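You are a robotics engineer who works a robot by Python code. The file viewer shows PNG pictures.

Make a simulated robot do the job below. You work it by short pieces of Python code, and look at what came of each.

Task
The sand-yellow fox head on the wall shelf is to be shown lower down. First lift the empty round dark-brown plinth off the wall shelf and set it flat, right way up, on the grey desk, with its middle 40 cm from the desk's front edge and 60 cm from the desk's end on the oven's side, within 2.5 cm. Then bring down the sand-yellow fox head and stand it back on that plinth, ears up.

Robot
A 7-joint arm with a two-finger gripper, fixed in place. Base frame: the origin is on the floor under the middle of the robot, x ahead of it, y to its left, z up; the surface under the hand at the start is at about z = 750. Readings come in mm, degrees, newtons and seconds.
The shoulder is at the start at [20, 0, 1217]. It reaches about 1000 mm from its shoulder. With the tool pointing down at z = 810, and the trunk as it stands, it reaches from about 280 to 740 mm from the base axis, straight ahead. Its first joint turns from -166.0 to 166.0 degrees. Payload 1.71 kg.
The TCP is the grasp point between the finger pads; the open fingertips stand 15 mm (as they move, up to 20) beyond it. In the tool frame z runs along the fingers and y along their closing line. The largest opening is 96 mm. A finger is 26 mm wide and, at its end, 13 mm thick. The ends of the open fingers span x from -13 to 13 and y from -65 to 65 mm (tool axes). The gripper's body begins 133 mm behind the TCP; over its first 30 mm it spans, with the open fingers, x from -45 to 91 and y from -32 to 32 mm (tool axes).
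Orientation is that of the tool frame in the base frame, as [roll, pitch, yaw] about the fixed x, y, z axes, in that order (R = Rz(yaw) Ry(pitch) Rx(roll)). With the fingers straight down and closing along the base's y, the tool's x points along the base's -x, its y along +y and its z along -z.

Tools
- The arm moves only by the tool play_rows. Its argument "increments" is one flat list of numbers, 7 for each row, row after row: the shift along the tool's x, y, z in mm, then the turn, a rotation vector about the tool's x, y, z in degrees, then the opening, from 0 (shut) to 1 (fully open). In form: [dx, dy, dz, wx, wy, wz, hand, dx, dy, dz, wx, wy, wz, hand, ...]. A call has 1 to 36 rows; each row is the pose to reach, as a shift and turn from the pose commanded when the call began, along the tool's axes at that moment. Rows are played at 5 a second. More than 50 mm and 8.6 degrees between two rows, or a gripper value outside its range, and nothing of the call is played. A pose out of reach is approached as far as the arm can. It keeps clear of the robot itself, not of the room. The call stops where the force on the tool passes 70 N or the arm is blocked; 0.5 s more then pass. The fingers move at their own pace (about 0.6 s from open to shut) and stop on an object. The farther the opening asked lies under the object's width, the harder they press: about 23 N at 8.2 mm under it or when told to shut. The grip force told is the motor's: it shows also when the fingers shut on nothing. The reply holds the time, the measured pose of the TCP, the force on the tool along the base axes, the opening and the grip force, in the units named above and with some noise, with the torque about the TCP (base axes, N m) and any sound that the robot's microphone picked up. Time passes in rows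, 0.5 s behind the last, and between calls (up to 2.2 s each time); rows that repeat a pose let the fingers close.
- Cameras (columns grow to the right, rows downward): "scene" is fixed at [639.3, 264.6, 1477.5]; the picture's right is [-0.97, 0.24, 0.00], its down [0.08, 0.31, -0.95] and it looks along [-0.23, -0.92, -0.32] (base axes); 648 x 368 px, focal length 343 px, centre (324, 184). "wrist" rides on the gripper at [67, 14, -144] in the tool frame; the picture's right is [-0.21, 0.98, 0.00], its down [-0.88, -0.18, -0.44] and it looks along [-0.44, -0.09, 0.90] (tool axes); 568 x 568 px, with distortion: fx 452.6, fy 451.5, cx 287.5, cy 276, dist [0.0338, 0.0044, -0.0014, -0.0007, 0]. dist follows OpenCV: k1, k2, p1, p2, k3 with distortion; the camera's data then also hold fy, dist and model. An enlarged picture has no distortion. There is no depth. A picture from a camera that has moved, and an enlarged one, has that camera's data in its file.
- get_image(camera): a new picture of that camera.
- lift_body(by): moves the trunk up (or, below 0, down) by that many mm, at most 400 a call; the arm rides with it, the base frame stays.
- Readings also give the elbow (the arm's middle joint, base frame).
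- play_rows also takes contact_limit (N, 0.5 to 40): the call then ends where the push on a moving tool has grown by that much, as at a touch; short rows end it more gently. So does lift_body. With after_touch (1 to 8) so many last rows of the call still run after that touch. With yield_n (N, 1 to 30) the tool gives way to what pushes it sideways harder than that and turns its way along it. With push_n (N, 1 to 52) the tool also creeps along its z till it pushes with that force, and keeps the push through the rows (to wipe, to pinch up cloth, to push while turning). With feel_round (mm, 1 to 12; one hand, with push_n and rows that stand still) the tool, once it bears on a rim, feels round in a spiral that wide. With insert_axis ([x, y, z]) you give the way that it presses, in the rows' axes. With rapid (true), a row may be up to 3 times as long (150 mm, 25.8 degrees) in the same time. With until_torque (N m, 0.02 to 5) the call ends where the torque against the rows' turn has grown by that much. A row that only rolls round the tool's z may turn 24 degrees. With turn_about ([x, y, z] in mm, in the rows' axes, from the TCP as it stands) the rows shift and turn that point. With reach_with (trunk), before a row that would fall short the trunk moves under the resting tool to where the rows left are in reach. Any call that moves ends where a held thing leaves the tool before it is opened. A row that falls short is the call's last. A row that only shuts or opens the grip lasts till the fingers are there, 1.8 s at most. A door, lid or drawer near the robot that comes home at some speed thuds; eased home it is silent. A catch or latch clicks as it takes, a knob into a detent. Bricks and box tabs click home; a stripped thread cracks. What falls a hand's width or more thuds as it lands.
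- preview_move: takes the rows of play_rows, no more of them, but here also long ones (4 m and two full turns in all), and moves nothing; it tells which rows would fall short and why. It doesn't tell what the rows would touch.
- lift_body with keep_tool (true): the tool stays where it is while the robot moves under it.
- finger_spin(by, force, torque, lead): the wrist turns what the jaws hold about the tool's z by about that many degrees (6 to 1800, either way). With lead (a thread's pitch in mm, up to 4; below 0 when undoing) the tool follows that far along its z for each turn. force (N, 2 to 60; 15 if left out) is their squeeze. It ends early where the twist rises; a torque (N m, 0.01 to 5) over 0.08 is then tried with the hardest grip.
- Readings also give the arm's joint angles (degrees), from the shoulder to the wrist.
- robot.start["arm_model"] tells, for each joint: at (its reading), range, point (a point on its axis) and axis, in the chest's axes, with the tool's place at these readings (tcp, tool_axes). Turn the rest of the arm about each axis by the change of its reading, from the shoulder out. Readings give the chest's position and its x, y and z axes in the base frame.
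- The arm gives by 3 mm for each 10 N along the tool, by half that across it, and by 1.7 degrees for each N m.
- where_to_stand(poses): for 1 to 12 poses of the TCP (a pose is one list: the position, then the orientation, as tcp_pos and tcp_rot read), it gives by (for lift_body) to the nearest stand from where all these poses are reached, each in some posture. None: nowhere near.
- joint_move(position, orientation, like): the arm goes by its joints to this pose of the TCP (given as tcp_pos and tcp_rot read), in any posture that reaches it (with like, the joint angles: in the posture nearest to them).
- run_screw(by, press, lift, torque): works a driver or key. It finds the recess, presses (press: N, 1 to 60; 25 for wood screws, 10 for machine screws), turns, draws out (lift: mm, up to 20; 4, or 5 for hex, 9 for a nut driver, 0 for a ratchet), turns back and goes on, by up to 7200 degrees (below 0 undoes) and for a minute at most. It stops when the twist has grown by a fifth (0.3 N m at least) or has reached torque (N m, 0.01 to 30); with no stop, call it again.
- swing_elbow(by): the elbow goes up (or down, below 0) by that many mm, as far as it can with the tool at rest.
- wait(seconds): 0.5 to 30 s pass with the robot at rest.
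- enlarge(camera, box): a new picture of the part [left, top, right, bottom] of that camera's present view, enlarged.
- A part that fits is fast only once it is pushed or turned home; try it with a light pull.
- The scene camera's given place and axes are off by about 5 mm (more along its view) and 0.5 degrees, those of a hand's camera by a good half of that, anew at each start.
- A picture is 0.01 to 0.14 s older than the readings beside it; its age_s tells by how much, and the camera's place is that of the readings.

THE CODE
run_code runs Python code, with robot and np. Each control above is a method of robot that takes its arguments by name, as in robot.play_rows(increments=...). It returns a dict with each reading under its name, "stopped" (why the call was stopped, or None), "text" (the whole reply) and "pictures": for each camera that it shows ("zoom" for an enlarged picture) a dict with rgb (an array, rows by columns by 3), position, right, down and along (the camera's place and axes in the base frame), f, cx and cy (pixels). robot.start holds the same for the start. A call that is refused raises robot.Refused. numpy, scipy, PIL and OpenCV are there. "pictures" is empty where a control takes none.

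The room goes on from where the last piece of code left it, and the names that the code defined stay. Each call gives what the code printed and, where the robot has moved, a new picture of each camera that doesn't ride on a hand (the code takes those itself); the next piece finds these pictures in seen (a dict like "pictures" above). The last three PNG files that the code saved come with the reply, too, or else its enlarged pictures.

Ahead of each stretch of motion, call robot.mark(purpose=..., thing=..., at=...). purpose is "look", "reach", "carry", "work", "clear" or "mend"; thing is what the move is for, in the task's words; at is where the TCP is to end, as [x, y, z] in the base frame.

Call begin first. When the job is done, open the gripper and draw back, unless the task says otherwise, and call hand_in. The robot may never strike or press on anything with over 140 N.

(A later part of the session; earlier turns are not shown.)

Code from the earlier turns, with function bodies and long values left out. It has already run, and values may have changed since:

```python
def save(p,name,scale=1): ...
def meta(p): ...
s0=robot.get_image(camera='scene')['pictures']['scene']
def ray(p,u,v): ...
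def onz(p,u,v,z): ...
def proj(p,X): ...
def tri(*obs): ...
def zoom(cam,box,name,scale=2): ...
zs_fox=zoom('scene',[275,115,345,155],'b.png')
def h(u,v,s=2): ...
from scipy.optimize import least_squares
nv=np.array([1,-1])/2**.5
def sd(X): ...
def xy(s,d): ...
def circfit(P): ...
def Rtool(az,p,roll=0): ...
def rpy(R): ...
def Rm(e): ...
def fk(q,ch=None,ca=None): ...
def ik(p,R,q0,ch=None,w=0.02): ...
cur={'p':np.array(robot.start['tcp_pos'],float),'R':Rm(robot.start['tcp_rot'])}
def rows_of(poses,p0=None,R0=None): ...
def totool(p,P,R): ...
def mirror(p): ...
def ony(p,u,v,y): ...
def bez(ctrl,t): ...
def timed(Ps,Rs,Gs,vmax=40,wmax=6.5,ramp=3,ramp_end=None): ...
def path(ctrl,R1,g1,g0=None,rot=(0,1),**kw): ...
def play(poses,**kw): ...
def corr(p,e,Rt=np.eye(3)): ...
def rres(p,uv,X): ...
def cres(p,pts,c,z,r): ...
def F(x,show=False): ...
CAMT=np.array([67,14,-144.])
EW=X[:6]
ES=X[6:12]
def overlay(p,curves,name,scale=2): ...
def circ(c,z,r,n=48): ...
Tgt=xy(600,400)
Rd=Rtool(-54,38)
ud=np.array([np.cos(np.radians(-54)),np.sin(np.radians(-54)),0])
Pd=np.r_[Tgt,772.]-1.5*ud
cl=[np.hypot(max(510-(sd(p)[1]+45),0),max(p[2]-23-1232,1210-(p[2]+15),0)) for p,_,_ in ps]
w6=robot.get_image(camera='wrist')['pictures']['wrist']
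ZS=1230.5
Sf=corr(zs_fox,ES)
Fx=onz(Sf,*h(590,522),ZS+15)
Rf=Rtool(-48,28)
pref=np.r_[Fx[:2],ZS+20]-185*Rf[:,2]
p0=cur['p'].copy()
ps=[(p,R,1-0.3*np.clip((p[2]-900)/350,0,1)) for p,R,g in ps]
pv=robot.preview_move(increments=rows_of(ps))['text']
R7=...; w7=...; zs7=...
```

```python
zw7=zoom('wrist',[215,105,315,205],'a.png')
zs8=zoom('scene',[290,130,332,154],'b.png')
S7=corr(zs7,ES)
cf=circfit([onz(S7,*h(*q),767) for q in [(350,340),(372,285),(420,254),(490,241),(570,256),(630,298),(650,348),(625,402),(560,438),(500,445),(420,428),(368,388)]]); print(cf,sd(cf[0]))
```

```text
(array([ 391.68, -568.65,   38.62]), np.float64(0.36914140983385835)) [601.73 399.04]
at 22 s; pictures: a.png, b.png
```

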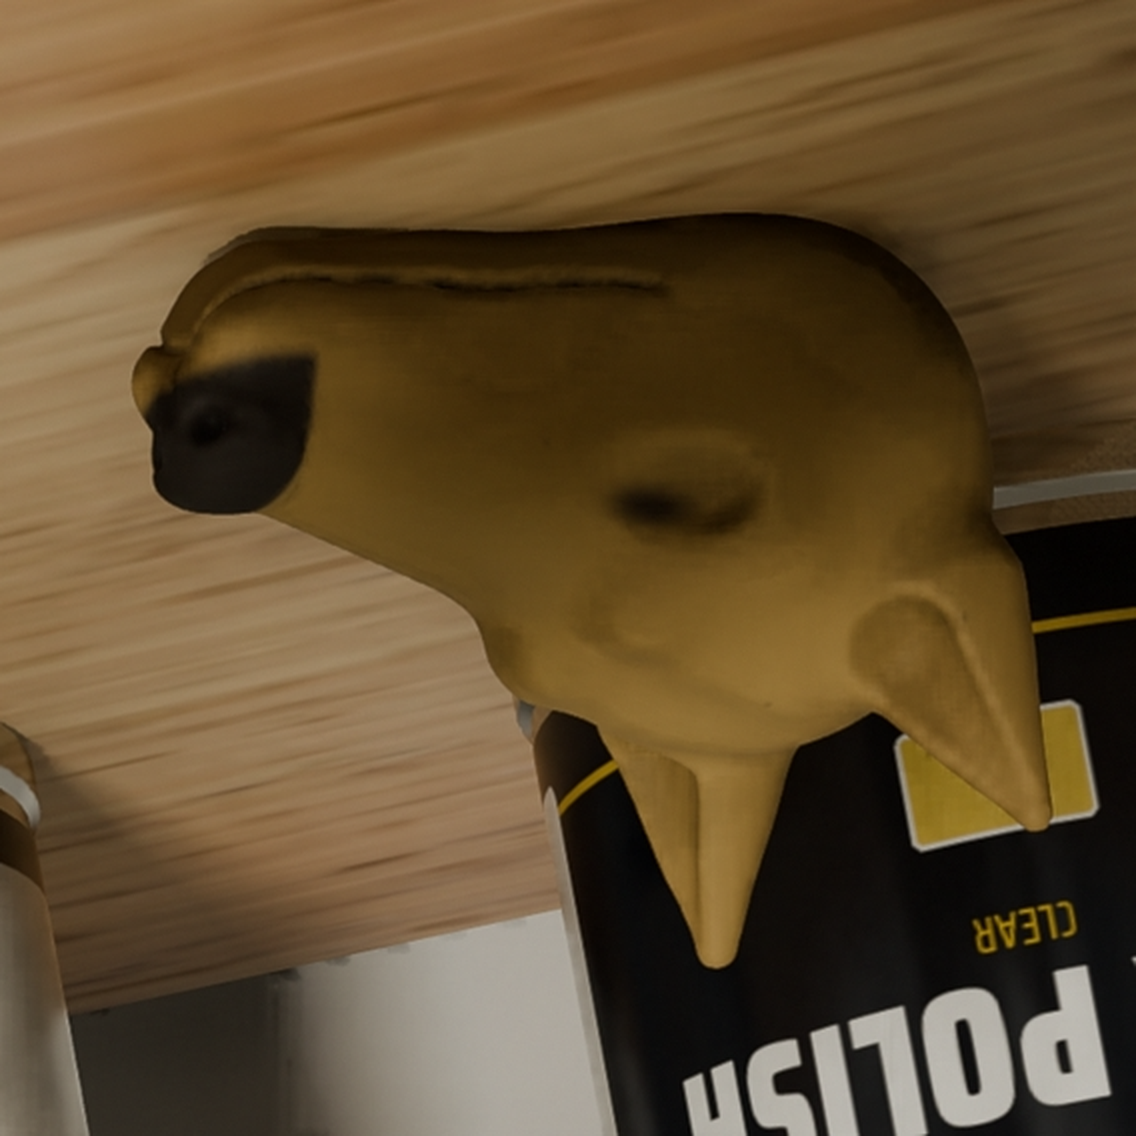

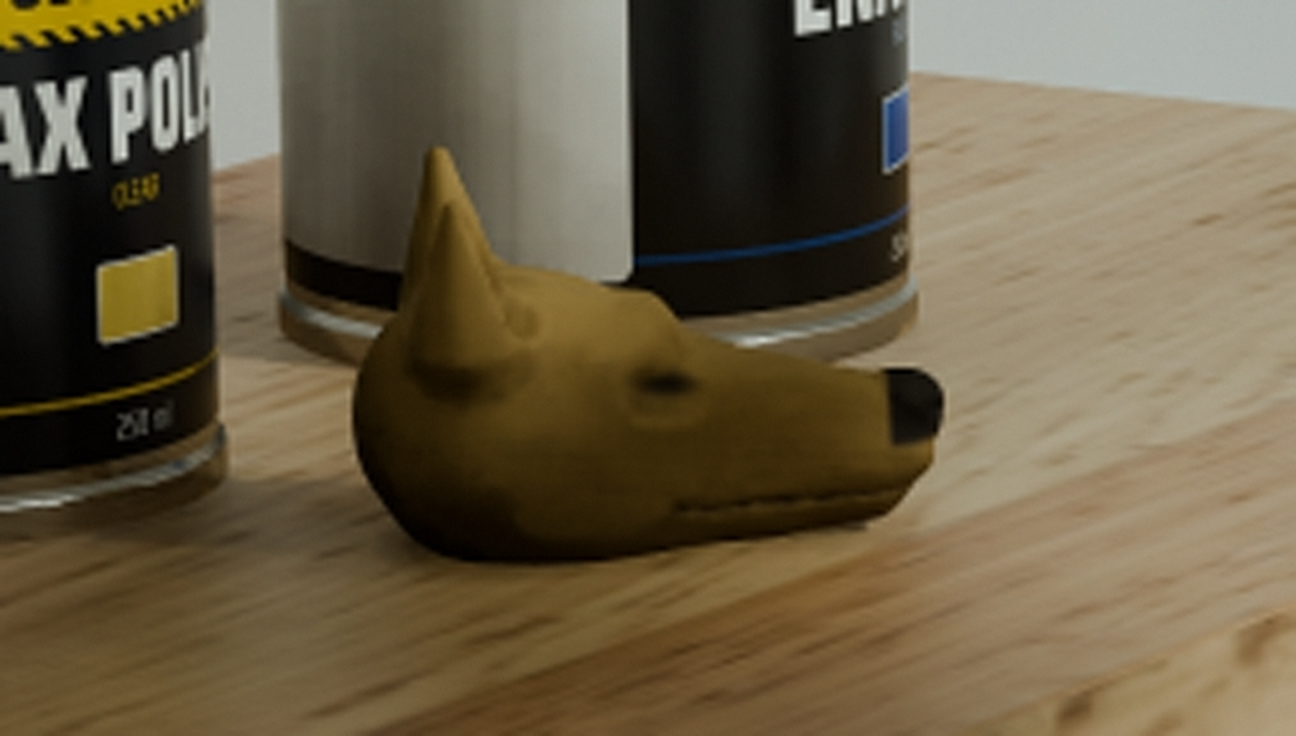

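```python
W7=corr(zw7,EW,R7);S8=corr(zs8,ES)
fp={}
for k,a,b in [('earN',(1040,828),(448,203)),('earF',(717,966),(437,148)),('eye',(655,508),(662,383)),('mouth',(662,289),(680,511)),('nosecorner',(316,354),(893,444)),('nosetip',(172,455),(942,402))]:
    fp[k],e=tri((W7,*h(*a)),(S8,*h(*b))); print(k,fp[k],e)
em=(fp['earN']+fp['earF'])/2; f=fp['nosetip']-em; print('axis',np.degrees(np.arctan2(f[1],f[0])),np.degrees(np.arctan2(*(fp['earN']-fp['earF'])[1::-1]))+90)
f[2]=0;f/=np.linalg.norm(f); l=np.array([-f[1],f[0],0]); Fb=np.stack([f,l,[0,0,1]],1); O=np.r_[em[:2],ZS]
for k in fp: print(k,Fb.T@(fp[k]-O))
# ellipsoid fit of the skull
sw=[(760,213),(830,224),(890,255),(940,308),(975,385),(990,470),(860,718),(800,744),(740,755),(660,746),(600,724)]
ss=[(400,310),(370,345),(353,405),(362,465),(395,525),(440,553),(505,263),(560,271),(600,283)]
def eres(p,pts,c,r):
    out=[]
    for q in pts:
        o,d=ray(p,*h(*q)); o2=(Fb.T@(o-O)-c)/r; d2=Fb.T@d/r; d2/=np.linalg.norm(d2); out.append((np.linalg.norm(o2-d2*(o2@d2))-1)*18)
    return out
s=least_squares(lambda x:np.r_[eres(W7,sw,x[:3],x[3:]),eres(S8,ss,x[:3],x[3:]),x[1]*2],[8,0,15,20,18,16]); print(s.x,s.fun)
SK=s.x
for q in [(353,405),(942,402),(720,342),(880,368),(650,293),(870,522)]: print(q,ony(totool(S8,O,Fb),*h(*q),0))
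Ck=O+Fb@SK[:3]; print('skull',Ck,sd(Ck))
Wf=corr(w7,EW,R7)
for k,q in {'yellow front':(625,287),'blue front':(350,332),'red front':(865,207),'edge':(480,157)}.items():
    Y=onz(Wf,*h(*q),ZS); print(k,Y,sd(Y))
for az in (-45,-40,-35,-30,-25,-20,-15,-10):
  out=[]
  for p in (15,20,25,30,35,40):
    R=Rtool(az,p);P=np.r_[Ck[:2],ZS+19]
    t=robot.preview_move(increments=rows_of([(P-70*R[:,2],R,.7),(P,R,.7)]))['text']
    out.append((p,'ok' if t.startswith('every') else t[t.find('(')+1:][:60]+'..'+t[t.find('degrees;'):][8:75]))
    if not t.startswith('every'): break
  print(az,out[-2:])
```

```text
earN [ 437.42 -795.18 1269.21] [0.0, 0.0]
earF [ 432.88 -824.51 1269.39] [0.0, 0.0]
eye [ 414.58 -798.59 1248.4 ] [0.2, 0.2]
mouth [ 414.1  -793.38 1236.36] [0.2, 0.2]
nosecorner [ 390.5  -796.41 1241.06] [0.2, 0.2]
nosetip [ 383.77 -803.01 1244.32] [0.4, 0.4]
axis 172.42616222255276 171.2045444971589
earN [ -0.32 -14.84  38.71]
earF [ 0.32 14.84 38.89]
eye [21.88 -8.44 17.9 ]
mouth [ 23.04 -13.54   5.86]
nosecorner [46.04 -7.43 10.56]
nosetip [51.84 -0.   13.82]
[ 7.51 -0.2  12.32 17.33 18.34 16.49] [ 0.23  0.58  0.6   0.26 -0.29 -0.41  0.17  0.05 -0.11 -0.55 -0.78  0.32
  0.56  0.25 -0.24 -0.3  -1.09  0.34 -0.07  0.26 -0.41]
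(353, 405) [-9.89  0.   14.9 ]
(942, 402) [51.93  0.   13.47]
(720, 342) [28.63  0.   20.5 ]
(880, 368) [45.42  0.   17.27]
(650, 293) [21.38  0.   25.88]
(870, 522) [44.21  0.    0.85]
skull [ 427.73 -808.65 1242.82] [745.94 594.24]
yellow front [ 476.62 -824.43 1230.5 ] [722.53 639.97]
blue front [ 382.24 -886.33 1230.5 ] [833.04 617.  ]
red front [ 522.78 -740.87 1230.5 ] [630.8  613.52]
edge [ 361.73 -747.53 1230.5 ] [749.39 504.35]
-45 [(35, 'ok'), (40, 'ok')]
-40 [(35, 'ok'), (40, 'row 2: the arm is stretched; short by 16.0 mm and 0.0 degree.. the last pose is in reach with the trunk moved by 50.0 mm; with re')]
-35 [(35, 'ok'), (40, 'row 2: the arm is stretched; short by 41.0 mm and 0.0 degree.. no clear posture reaches the last pose from here; it does with the')]
-30 [(30, 'ok'), (35, 'row 2: the arm is stretched; short by 30.0 mm and 0.0 degree.. no clear posture reaches the last pose from here; it does with the')]
-25 [(20, 'ok'), (25, 'row 2: the arm is stretched; short by 5.0 mm and 0.0 degrees.. the last pose is in reach with the trunk moved by 50.0 mm; with re')]
-20 [(15, 'row 2: the arm is stretched; short by 6.0 mm and 0.0 degrees.. the last pose is in reach with the trunk moved by 50.0 mm; with re')]
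-15 [(15, 'row 2: the arm is stretched; short by 58.0 mm and 0.0 degree.. no clear posture reaches the last pose from here; it does with the')]
-10 [(15, 'row 1: the arm is stretched; short by 13.0 mm and 4.0 degree.. no clear posture reaches the last pose from here; it does with the')]
at 22 s; pictures: scene
```

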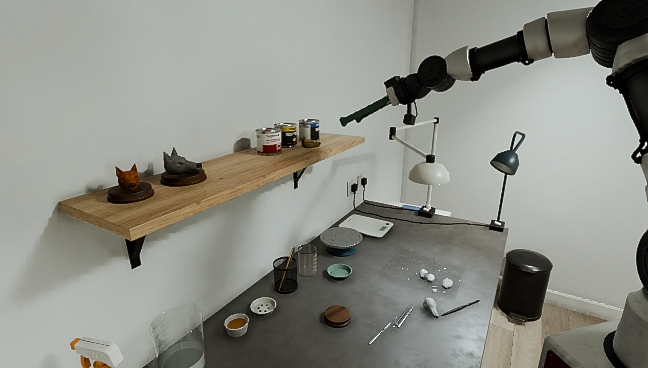

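```python
Rf=Rtool(-32,28); uf=np.array([np.cos(np.radians(-32)),np.sin(np.radians(-32)),0])
Gf=np.r_[Ck[:2],ZS+20]-2*uf
robot.mark(purpose='reach',thing='sand-yellow fox head',at=Gf.round(1).tolist())
ps=path([Gf-105*Rf[:,2],Gf-40*Rf[:,2]],Rf,0.7,vmax=26,ramp=1,ramp_end=3)
pv=robot.preview_move(increments=rows_of(ps+[(Gf,Rf,.7),(Gf+8*uf,Rf,.7),(Gf+[0,0,30],Rf,.7)]))['text']; print(len(ps),pv)
if pv.startswith('every'):
    r=play(ps); R8=Rm(r['tcp_rot'])
    w8=robot.get_image(camera='wrist')['pictures']['wrist']
    overlay(corr(w8,EW,R8),[list(fp.values()),circ(Ck,Ck[2],18)],'a.png')
    zs9=zoom('scene',[275,115,365,165],'b.png')
```

```text
8 every row is in reach
t: 24.1
tcp_pos: [394.0, -789.7, 1266.9]
tcp_rot: [-179.9, 61.8, 148.1]
ft_force: [-0.1, 0.5, -0.3]
wrist_torque: [0.0, -0.02, 0.0]
finger_gap: 67.7
grip_force: 0.0
joint angles: [97.2, 66.2, 67.5, 47.5, -21.8, 35.7, -40.8]
elbow: [9.2, -376.6, 1367.7]
joints allow a turn about the tool's z of: [240.0, -150.0]
trunk travel left (down, up): [-297.0, 89.0]
chest position: [20.7, -0.1, 1216.7]
chest axes: [[0.9999, 0.0, -0.0166], [0.0, 1.0, -0.0001], [0.0166, 0.0001, 0.9999]]
stopped: None aim [ 396.09 -788.88 1269.28] [-180.   62.  148.]
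at 24 s; pictures: scene, a.png, b.png
```

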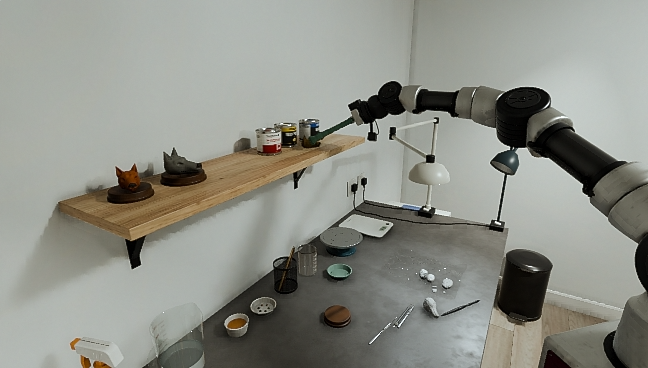

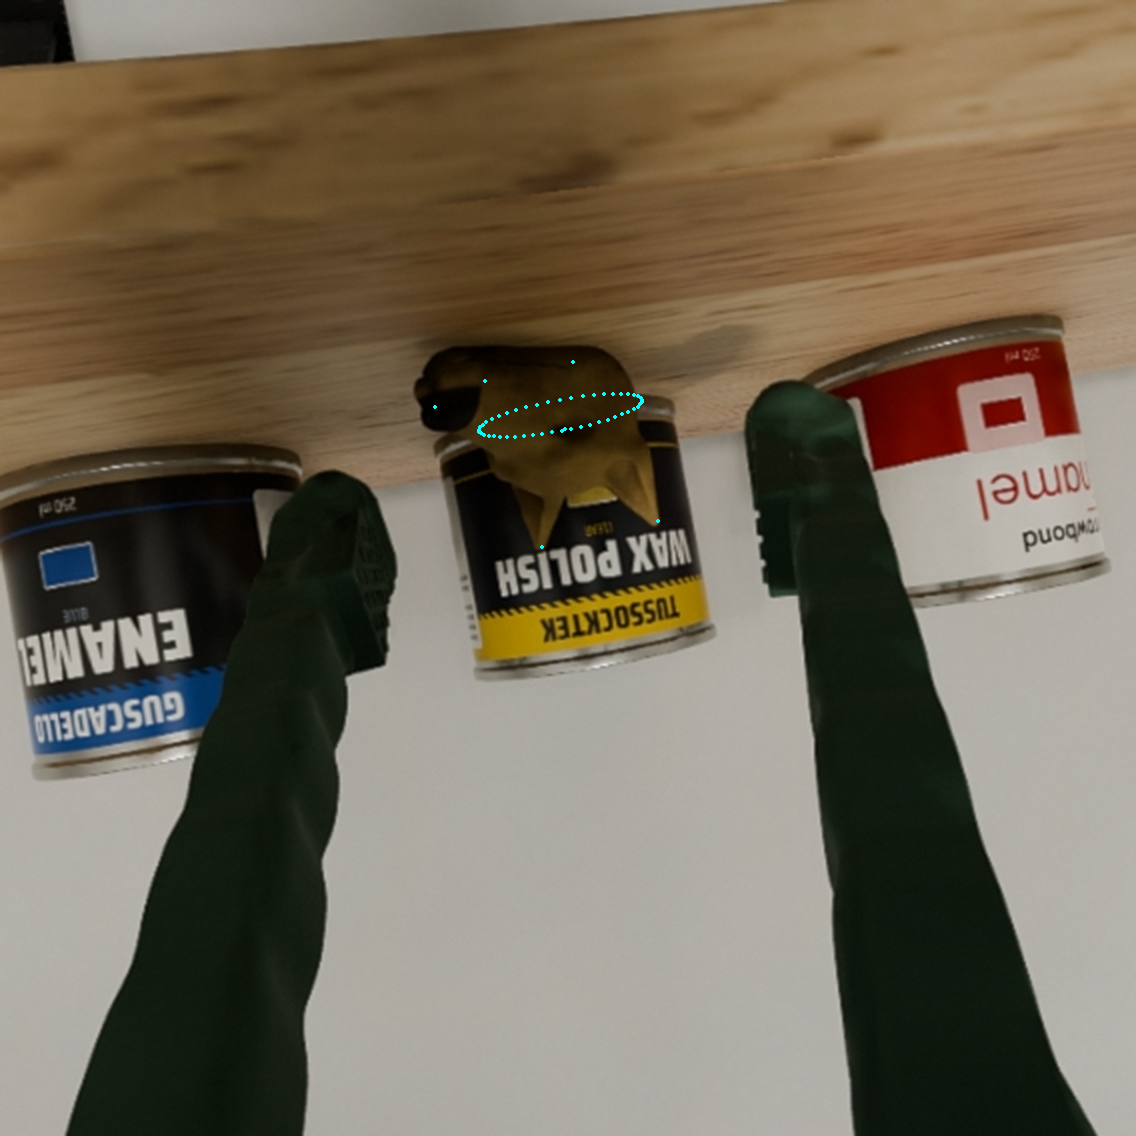

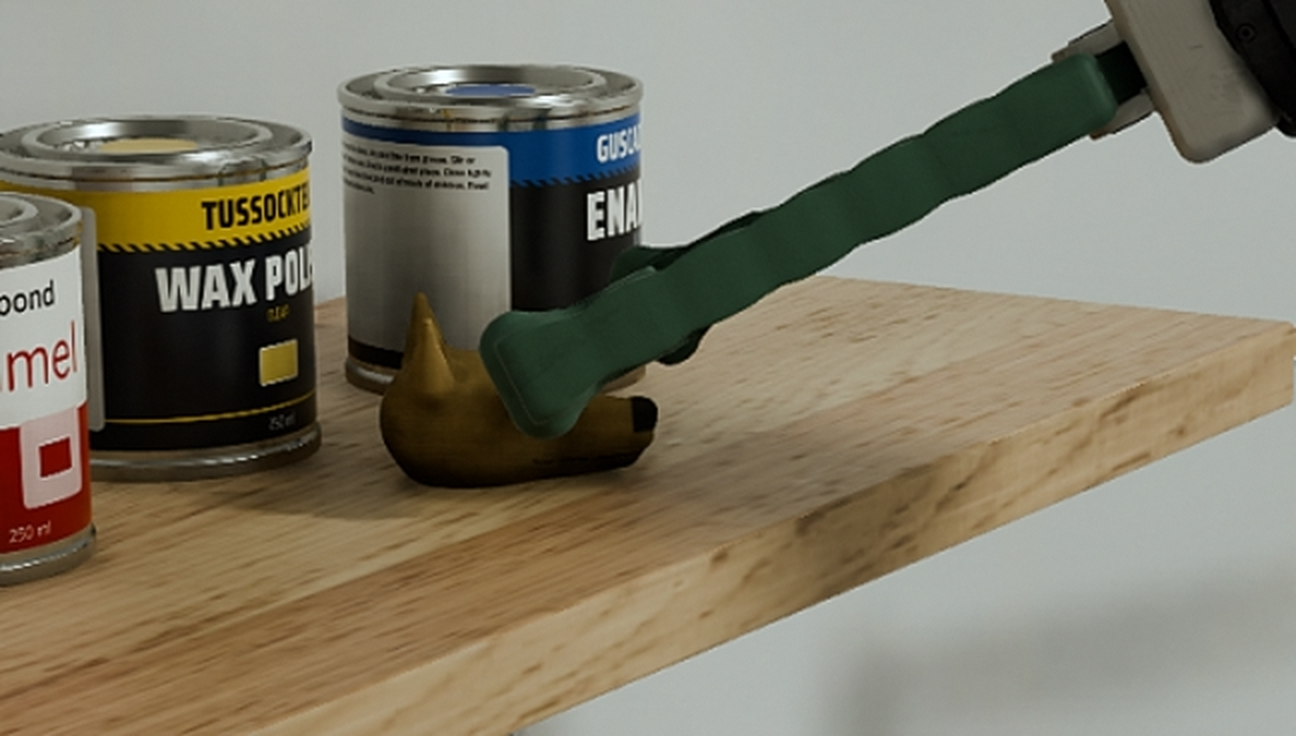

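```python
cur['p']=cur['p']+[-1.3,0,-1.6]
r=play(path([Gf],Rf,0.64,g0=0.7,vmax=5,ramp=0,ramp_end=1),contact_limit=4); R9=Rm(r['tcp_rot'])
w9=robot.get_image(camera='wrist')['pictures']['wrist']; print(np.array(w9['position'])-R9@CAMT)
overlay(corr(w9,EW,R9),[list(fp.values()),circ(Ck,Ck[2],18)],'a.png')
zs9=zoom('scene',[275,115,365,165],'b.png')
```

```text
t: 26.5
tcp_pos: [426.2, -808.1, 1250.6]
tcp_rot: [179.9, 61.9, 148.3]
ft_force: [-0.5, -0.5, -0.7]
wrist_torque: [-0.02, 0.01, -0.04]
finger_gap: 61.7
grip_force: 0.1
joint angles: [88.8, 71.0, 66.6, 33.3, -22.0, 40.6, -43.6]
elbow: [64.1, -384.6, 1332.0]
joints allow a turn about the tool's z of: [230.0, -140.0]
trunk travel left (down, up): [-297.0, 89.0]
chest position: [20.8, -0.3, 1216.7]
chest axes: [[0.9999, 0.0, -0.0166], [0.0, 1.0, 0.0001], [0.0166, -0.0001, 0.9999]]
stopped: None aim [ 426.04 -807.59 1250.5 ] [180.  62. 148.]
[ 426.12 -806.94 1249.97]
at 27 s; pictures: scene, a.png, b.png
```

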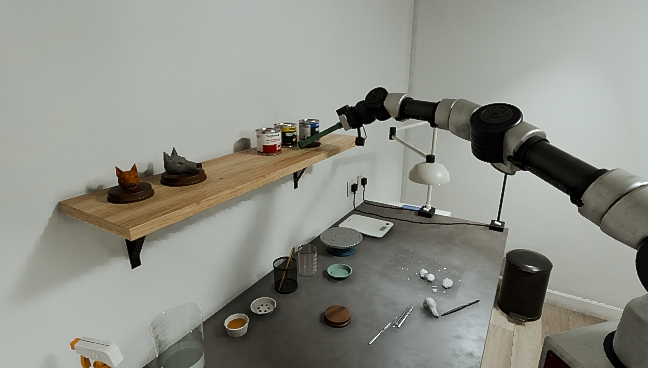

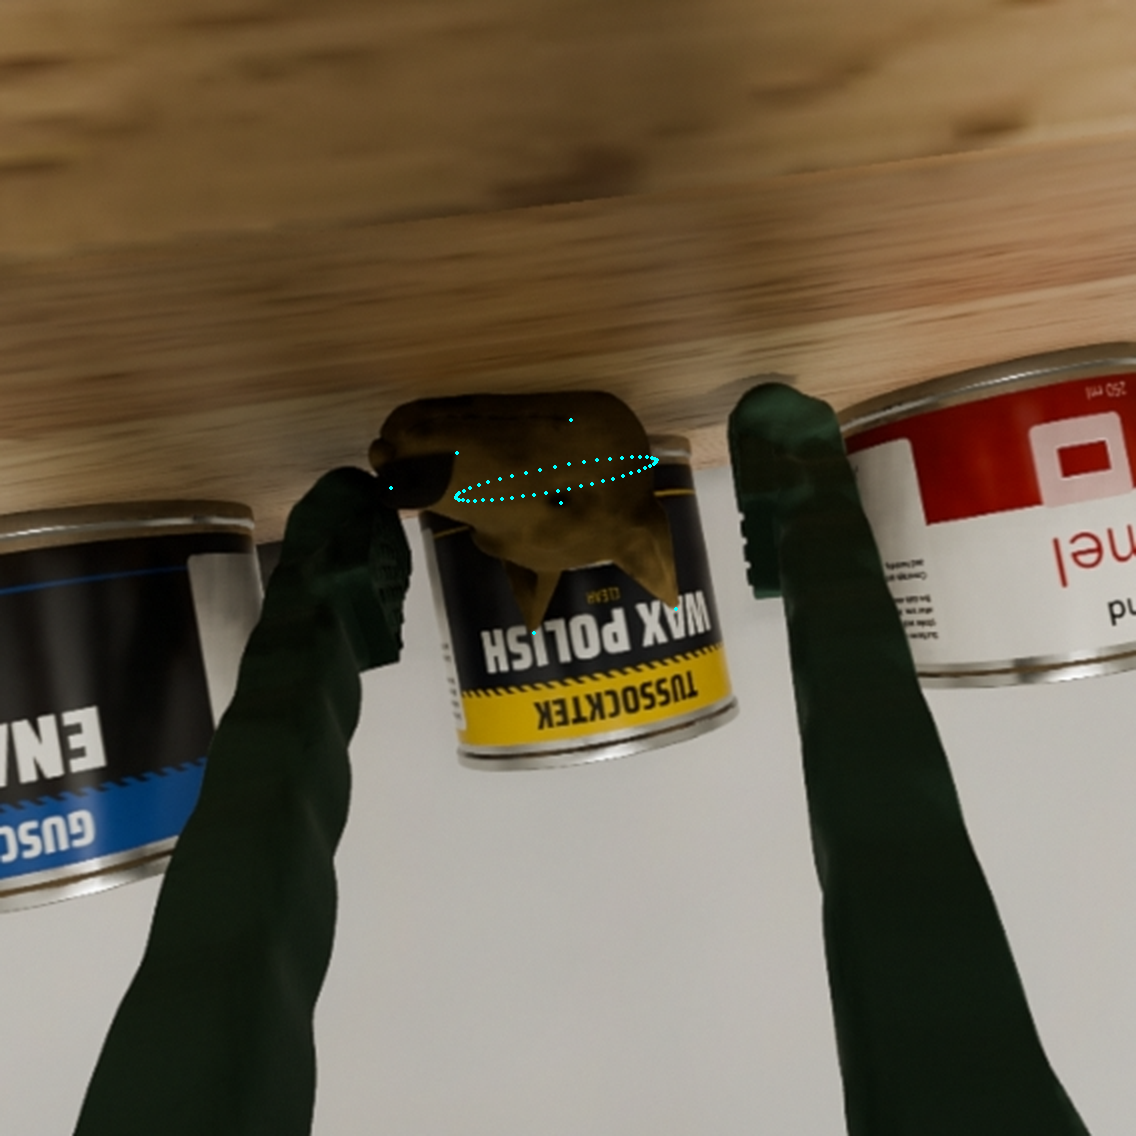

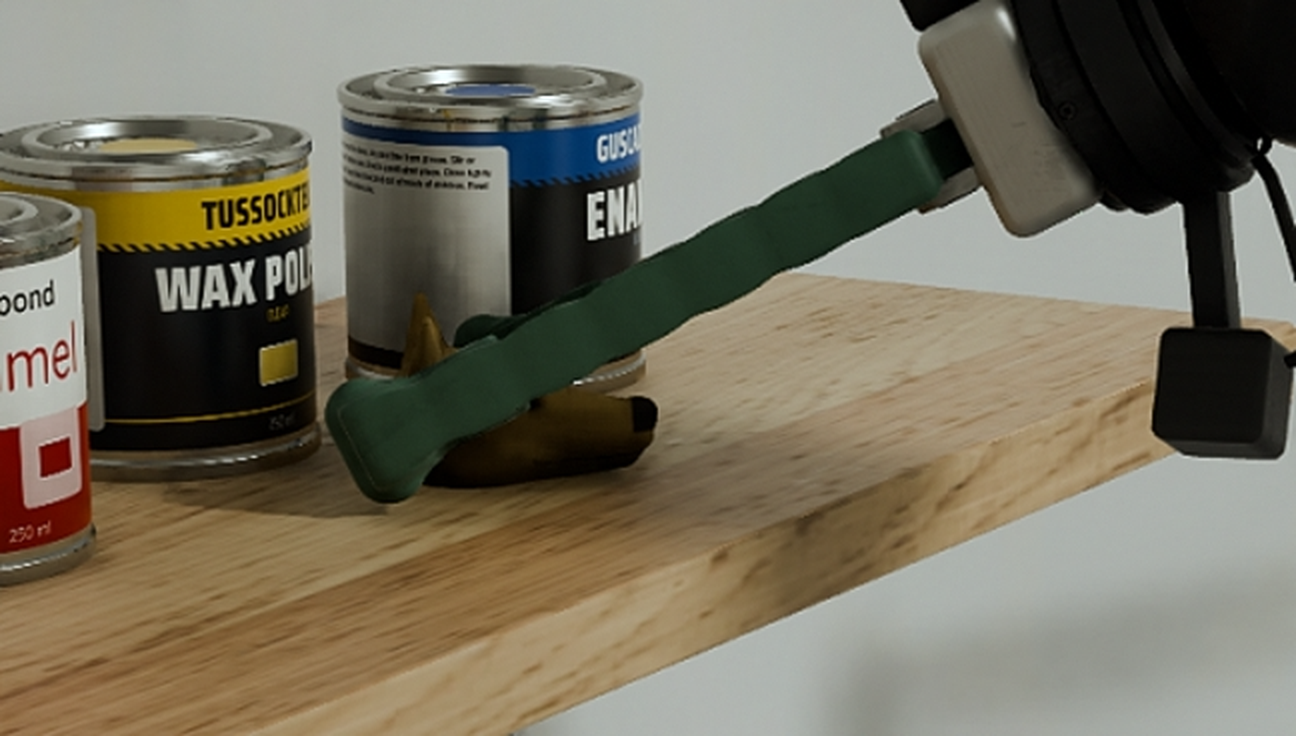

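```python
GF=0.31
r=play([(cur['p'],Rf,GF)]); R10=Rm(r['tcp_rot'])
w10=robot.get_image(camera='wrist')['pictures']['wrist']
zw10=zoom('wrist',[160,150,400,390],'a.png')
zs10=zoom('scene',[275,115,365,165],'b.png')
```

```text
t: 27.3
tcp_pos: [425.6, -806.5, 1251.2]
tcp_rot: [-179.7, 61.9, 148.5]
ft_force: [0.2, 0.6, 2.6]
mean force: [-0.24, -0.12, 1.12]
wrist_torque: [-0.05, -0.03, -0.01]
finger_gap: 33.7
grip_force: 7.4
joint angles: [88.8, 70.9, 66.5, 33.2, -22.1, 40.7, -43.7]
elbow: [63.5, -385.8, 1333.6]
joints allow a turn about the tool's z of: [230.0, -140.0]
trunk travel left (down, up): [-297.0, 89.0]
chest position: [20.6, -0.1, 1216.7]
chest axes: [[0.9999, 0.0, -0.0164], [0.0, 1.0, -0.0001], [0.0164, 0.0001, 0.9999]]
stopped: None aim [ 426.04 -807.59 1250.5 ] [180.  62. 148.]
at 27 s; pictures: scene, a.png, b.png
```

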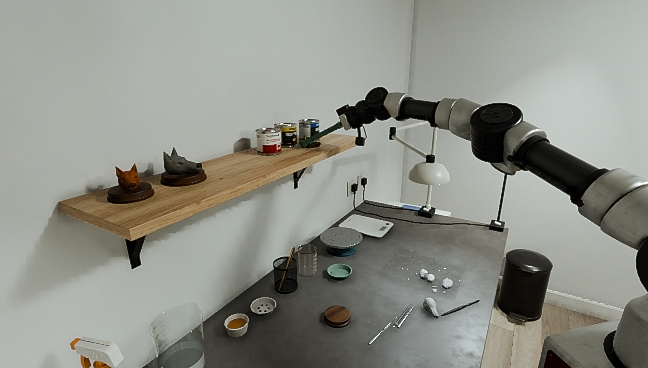

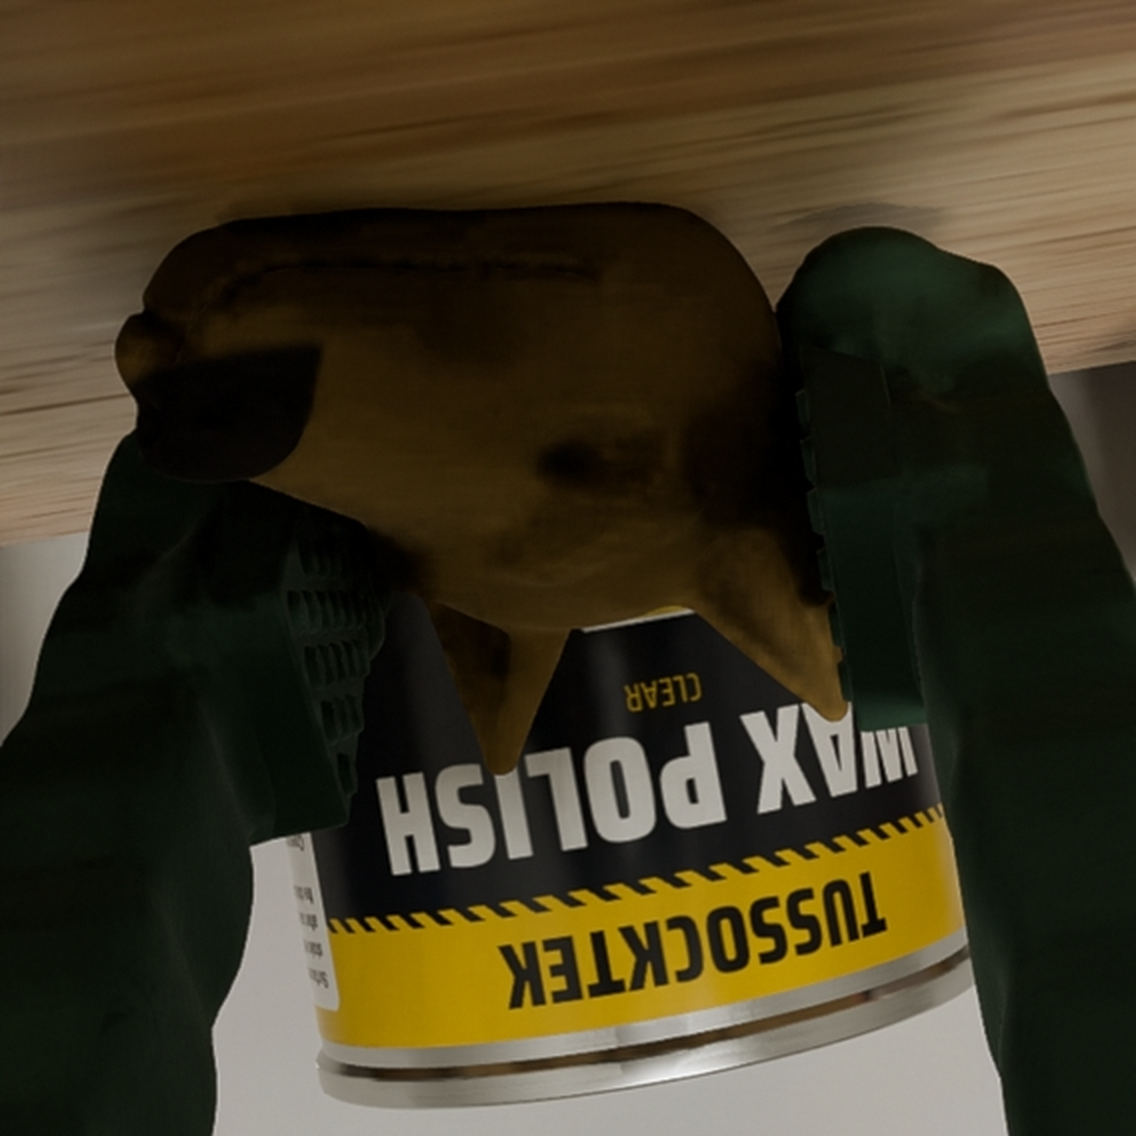

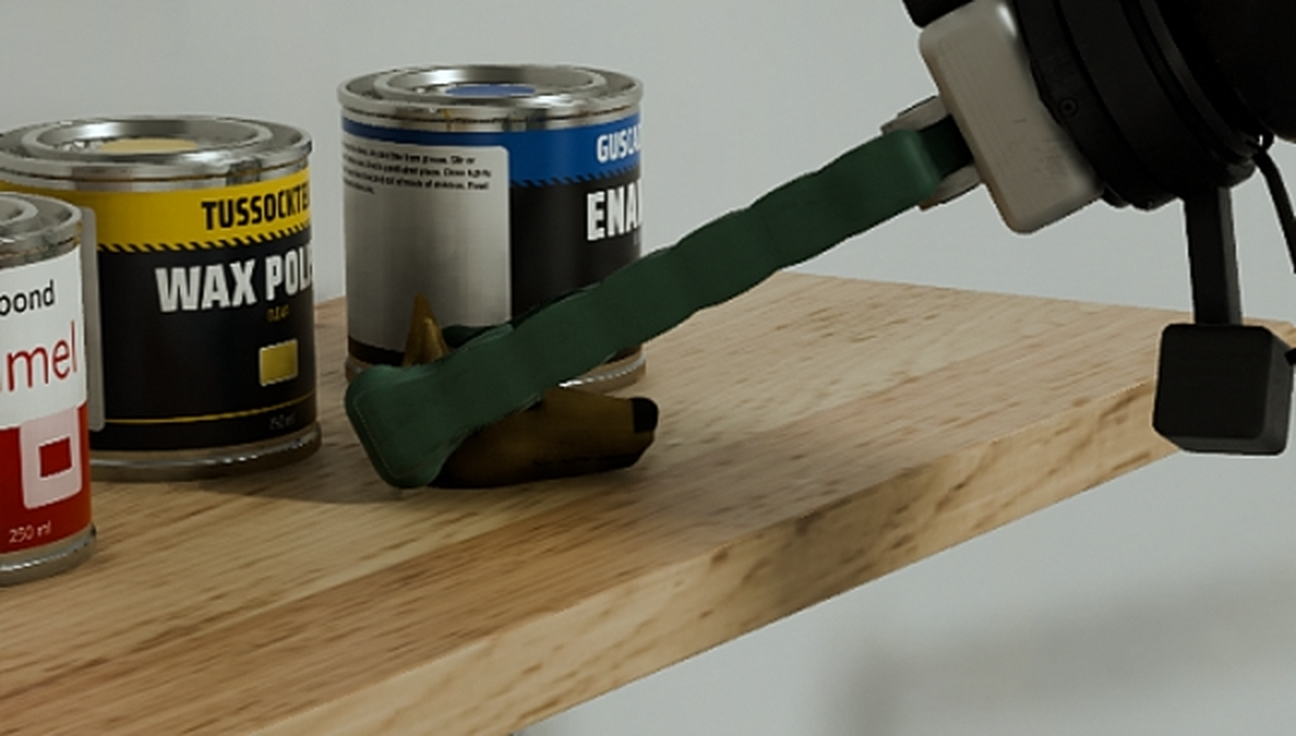

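```python
GF=0.275; PL=np.array([392.3,-568.0]); Pg2=cur['p'].copy()
robot.mark(purpose='carry',thing='sand-yellow fox head',at=[399,-572,788])
r=play(path([Pg2+[0,0,20]-2*nv3,Pg2+[0,0,28]-22*nv3],Rf,GF,vmax=13,ramp=2,ramp_end=1)) if (nv3:=np.r_[nv,0]) is not None else None
R11=Rm(r['tcp_rot'])
zw11=zoom('wrist',[160,150,400,390],'a.png')
zs11=zoom('scene',[275,115,365,165],'b.png')
```

```text
t: 29.5
tcp_pos: [411.0, -791.0, 1279.7]
tcp_rot: [-179.8, 62.2, 148.6]
ft_force: [0.2, -0.4, 0.0]
wrist_torque: [0.0, -0.02, 0.02]
finger_gap: 33.1
grip_force: 13.5
joint angles: [93.9, 66.3, 66.7, 42.5, -21.1, 37.9, -41.1]
elbow: [32.2, -375.2, 1364.5]
joints allow a turn about the tool's z of: [240.0, -140.0]
trunk travel left (down, up): [-297.0, 89.0]
chest position: [20.7, -0.3, 1216.7]
chest axes: [[0.9999, 0.0, -0.0165], [0.0, 1.0, 0.0], [0.0165, 0.0, 0.9999]]
stopped: None aim [ 410.48 -792.03 1278.5 ] [180.  62. 148.]
at 29 s; pictures: scene, a.png, b.png
```

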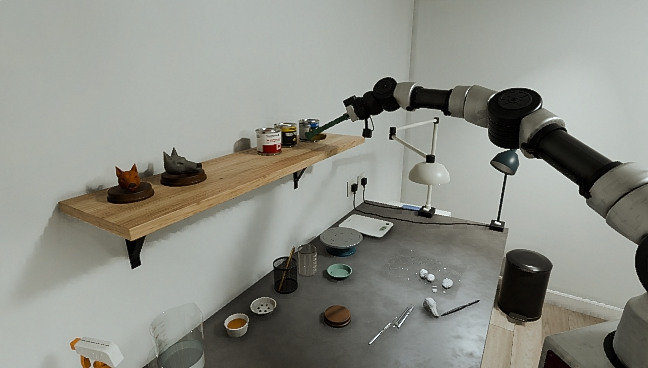

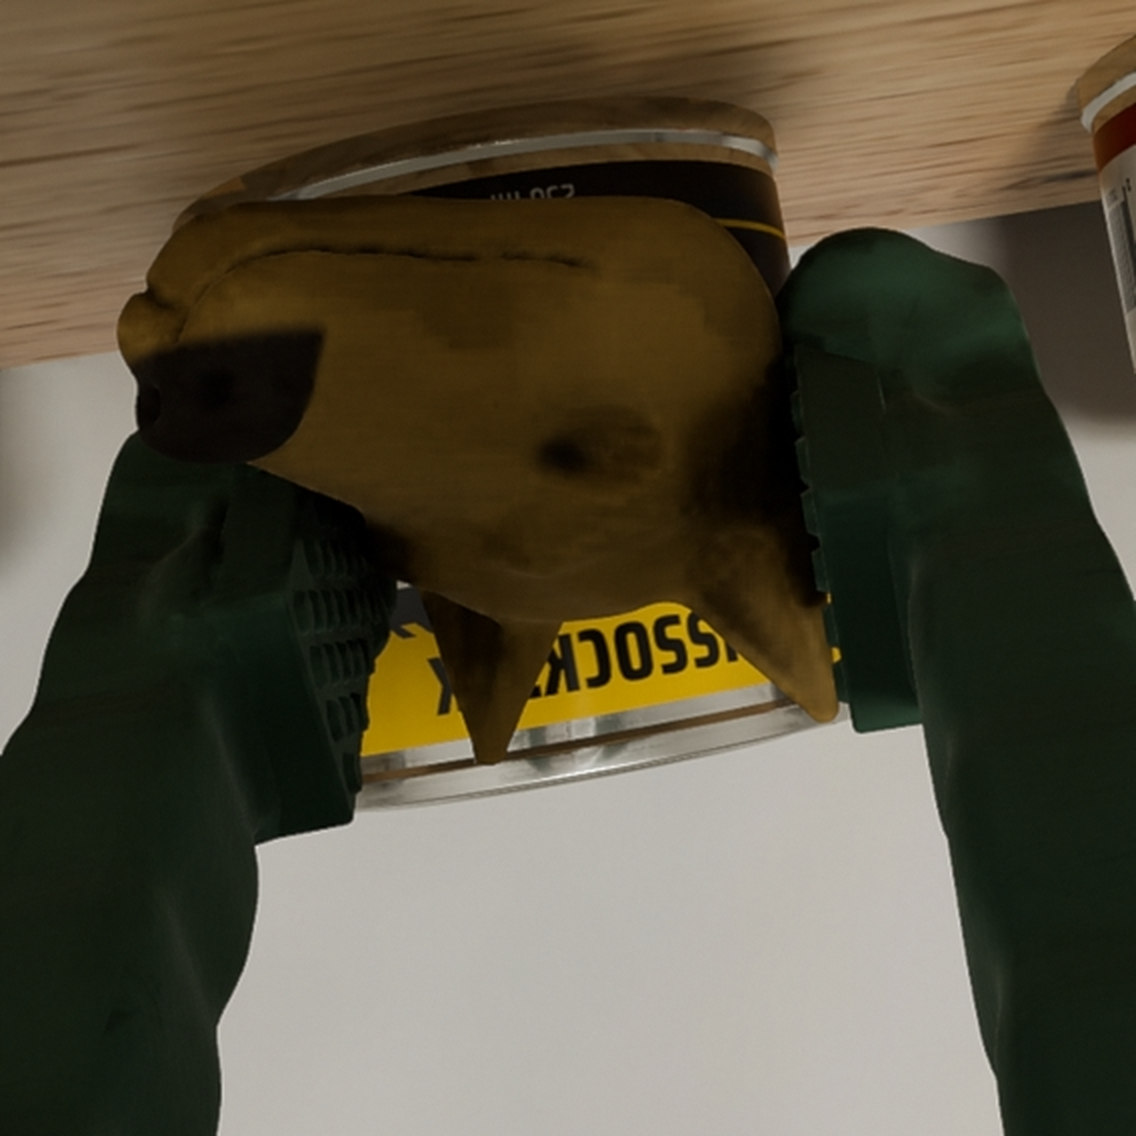

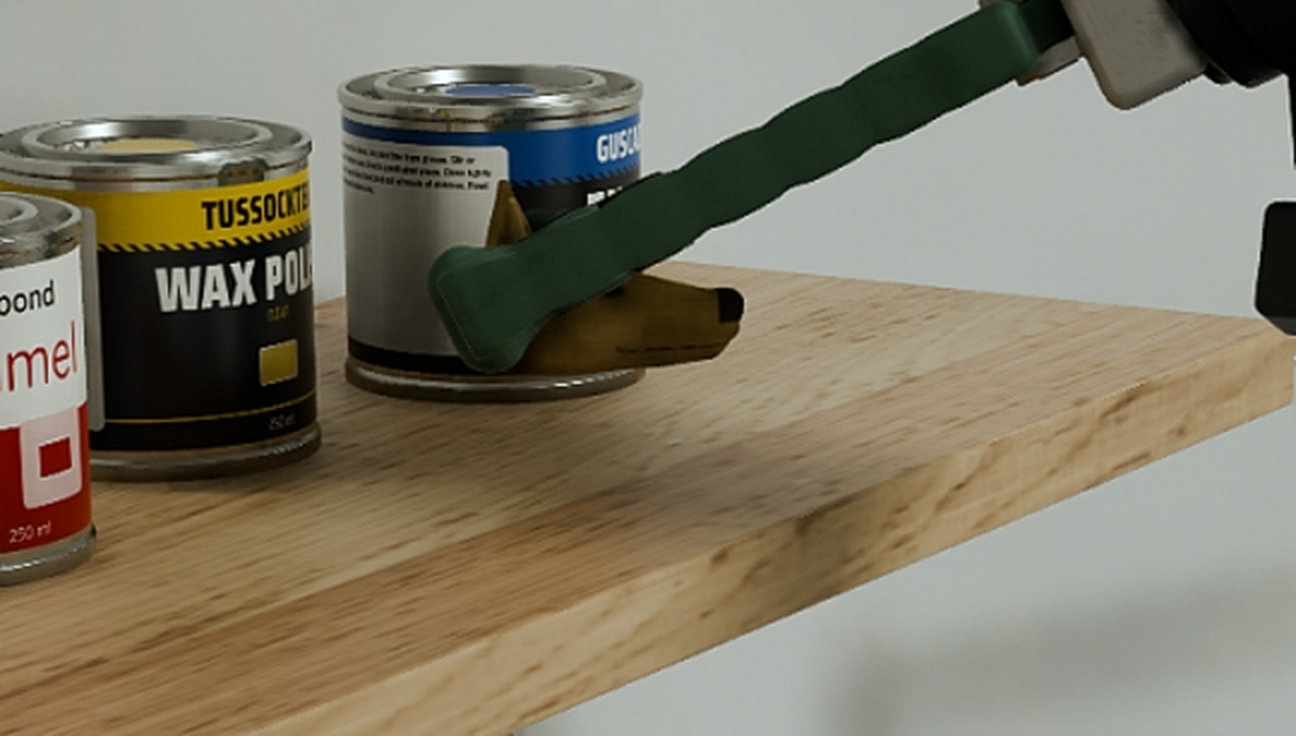

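```python
mid_t=Rf.T@(O+Fb@[17,0,0]-Pg2)
Rq=Rtool(-54,28)
Pq=np.r_[PL,767.5]-Rq@mid_t; print(Pq,sd(Pq),'cam',sd(Pq+Rq@CAMT),(Pq+Rq@CAMT)[2])
ps=path([np.r_[xy(720,400),1300],np.r_[xy(sd(Pq)[0],385),1280],Pq+[0,0,18]],Rq,GF,vmax=36,ramp=3,ramp_end=4)
cl=[np.hypot(max(504-(sd(p)[1]+25),0),max(p[2]-21-1231,1210-(p[2]+20),0)) for p,_,_ in ps]
pv=robot.preview_move(increments=rows_of(ps+[(Pq-[0,0,5],Rq,GF)]))['text']; print(len(ps),np.round(cl),pv)
if pv.startswith('every') and min(cl)>24:
    robot.mark(purpose='carry',thing='sand-yellow fox head',at=Pq.round(1).tolist())
    r=play(ps); R12=Rm(r['tcp_rot'])
    w12=robot.get_image(camera='wrist')['pictures']['wrist']
    overlay(corr(w12,EW,R12),[circ(PL,750,42),circ(PL,767,38.6),[np.r_[PL,767.5]]],'a.png')
    zs12=zoom('scene',[295,280,405,342],'b.png')
```

```text
[ 399.48 -570.89  787.5 ] [597.8  406.14] cam [559.16 251.68] 795.9464163196202
22 [ 28.  29.  31.  31.  32.  44.  59.  68.  75.  90. 111. 138. 166. 197.
 228. 260. 292. 325. 352. 371. 385. 391.] every row is in reach
t: 34.3
tcp_pos: [400.3, -569.2, 806.9]
tcp_rot: [-179.7, 62.0, 126.5]
ft_force: [-0.5, 0.4, -0.2]
wrist_torque: [0.0, 0.02, -0.02]
finger_gap: 33.1
grip_force: 13.4
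joint angles: [78.7, 81.4, 23.5, 100.8, -8.2, -57.9, -25.6]
elbow: [114.6, -392.2, 1243.4]
joints allow a turn about the tool's z of: [270.0, -260.0]
trunk travel left (down, up): [-297.0, 89.0]
chest position: [20.7, -0.3, 1217.1]
chest axes: [[0.9999, 0.0, -0.0165], [0.0, 1.0, 0.0], [0.0165, 0.0, 0.9999]]
stopped: None aim [ 399.48 -570.89  805.5 ] [180.  62. 126.]
at 34 s; pictures: scene, a.png, b.png
```

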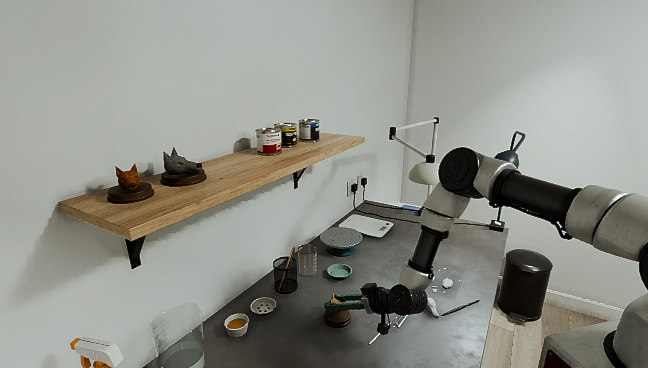

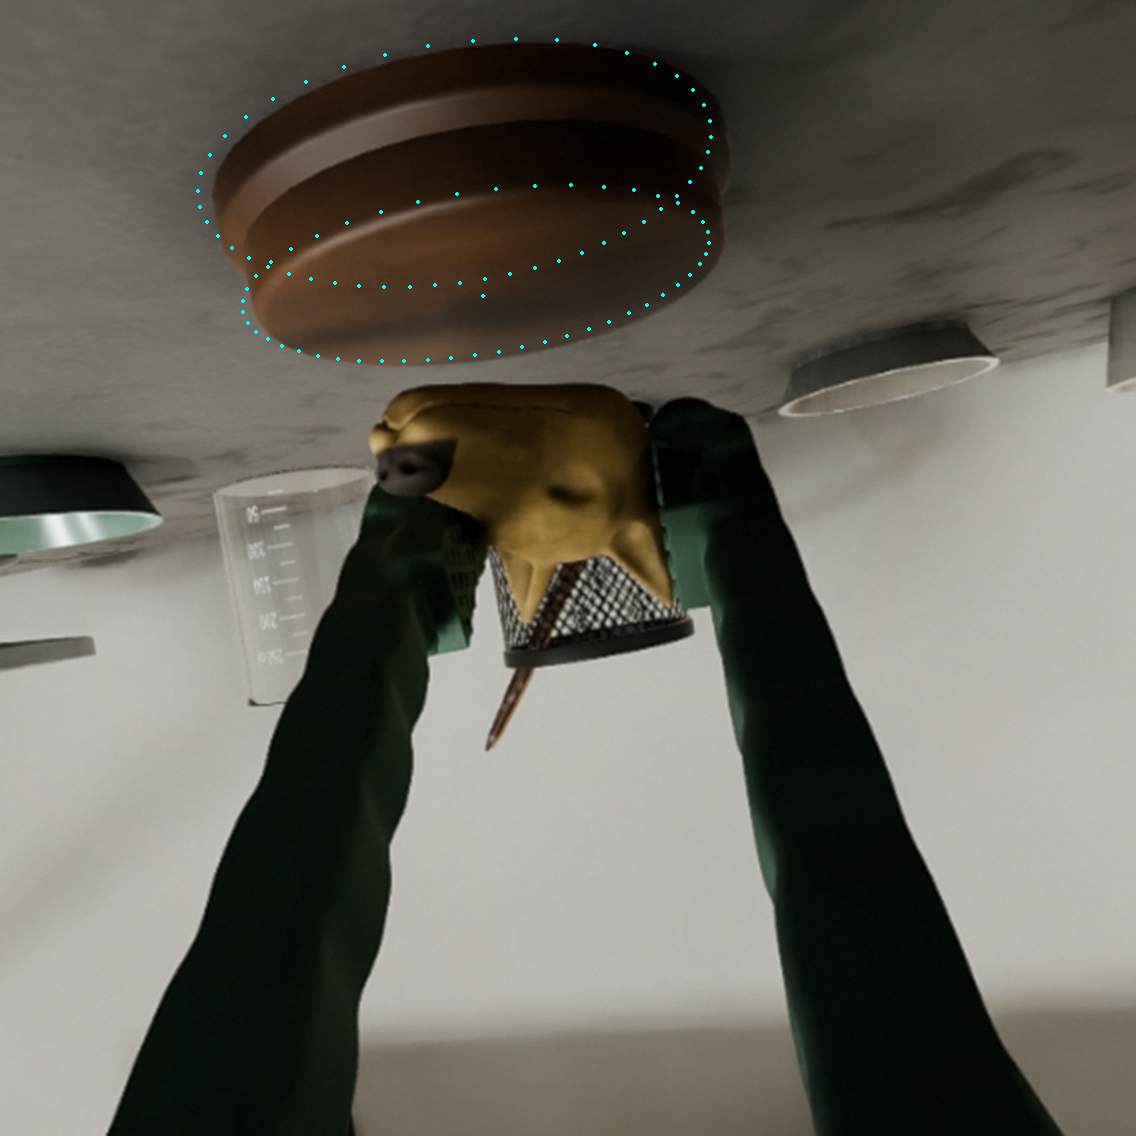

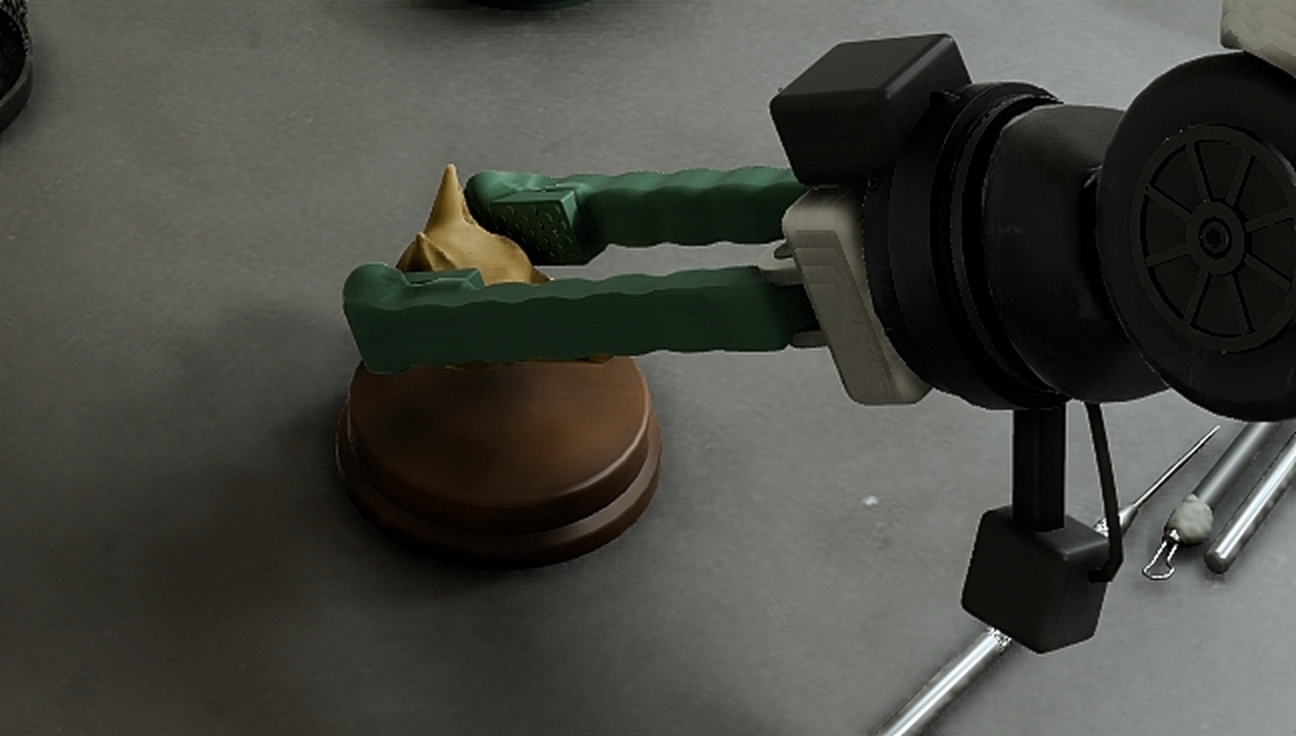

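```python
p0=cur['p'].copy()
ps=[(p0-[0,0,dz],Rq,GF) for dz in (4,8,12,14.5,16.5,18,19.5,21,22.5,24,25.5)]
r=play(ps,contact_limit=2.5); R13=Rm(r['tcp_rot'])
zw13=zoom('wrist',[90,90,410,410],'a.png')
zs13=zoom('scene',[295,280,405,342],'b.png')
```

```text
t: 36.1
tcp_pos: [400.9, -570.3, 790.3]
tcp_rot: [-179.8, 62.0, 126.6]
ft_force: [0.7, 0.6, -0.6]
wrist_torque: [-0.01, -0.02, -0.03]
finger_gap: 33.1
grip_force: 12.9
joint angles: [78.2, 83.5, 22.9, 98.9, -8.8, -58.1, -25.1]
elbow: [118.4, -392.6, 1227.2]
joints allow a turn about the tool's z of: [260.0, -260.0]
trunk travel left (down, up): [-297.0, 88.0]
chest position: [20.7, -0.3, 1217.1]
chest axes: [[0.9999, 0.0, -0.0165], [0.0, 1.0, 0.0001], [0.0165, -0.0001, 0.9999]]
stopped in row 7: the force on the tool changed by as much as was asked; the commanded pose now lies on the row's line, as far along as the tool got
stopped: stopped in row 7: the force on the tool changed by as much as was asked; the commanded pose now lies on the row's line, as far along as the tool got aim [ 399.48 -570.89  780.  ] [180.  62. 126.]
at 36 s; pictures: scene, a.png, b.png
```

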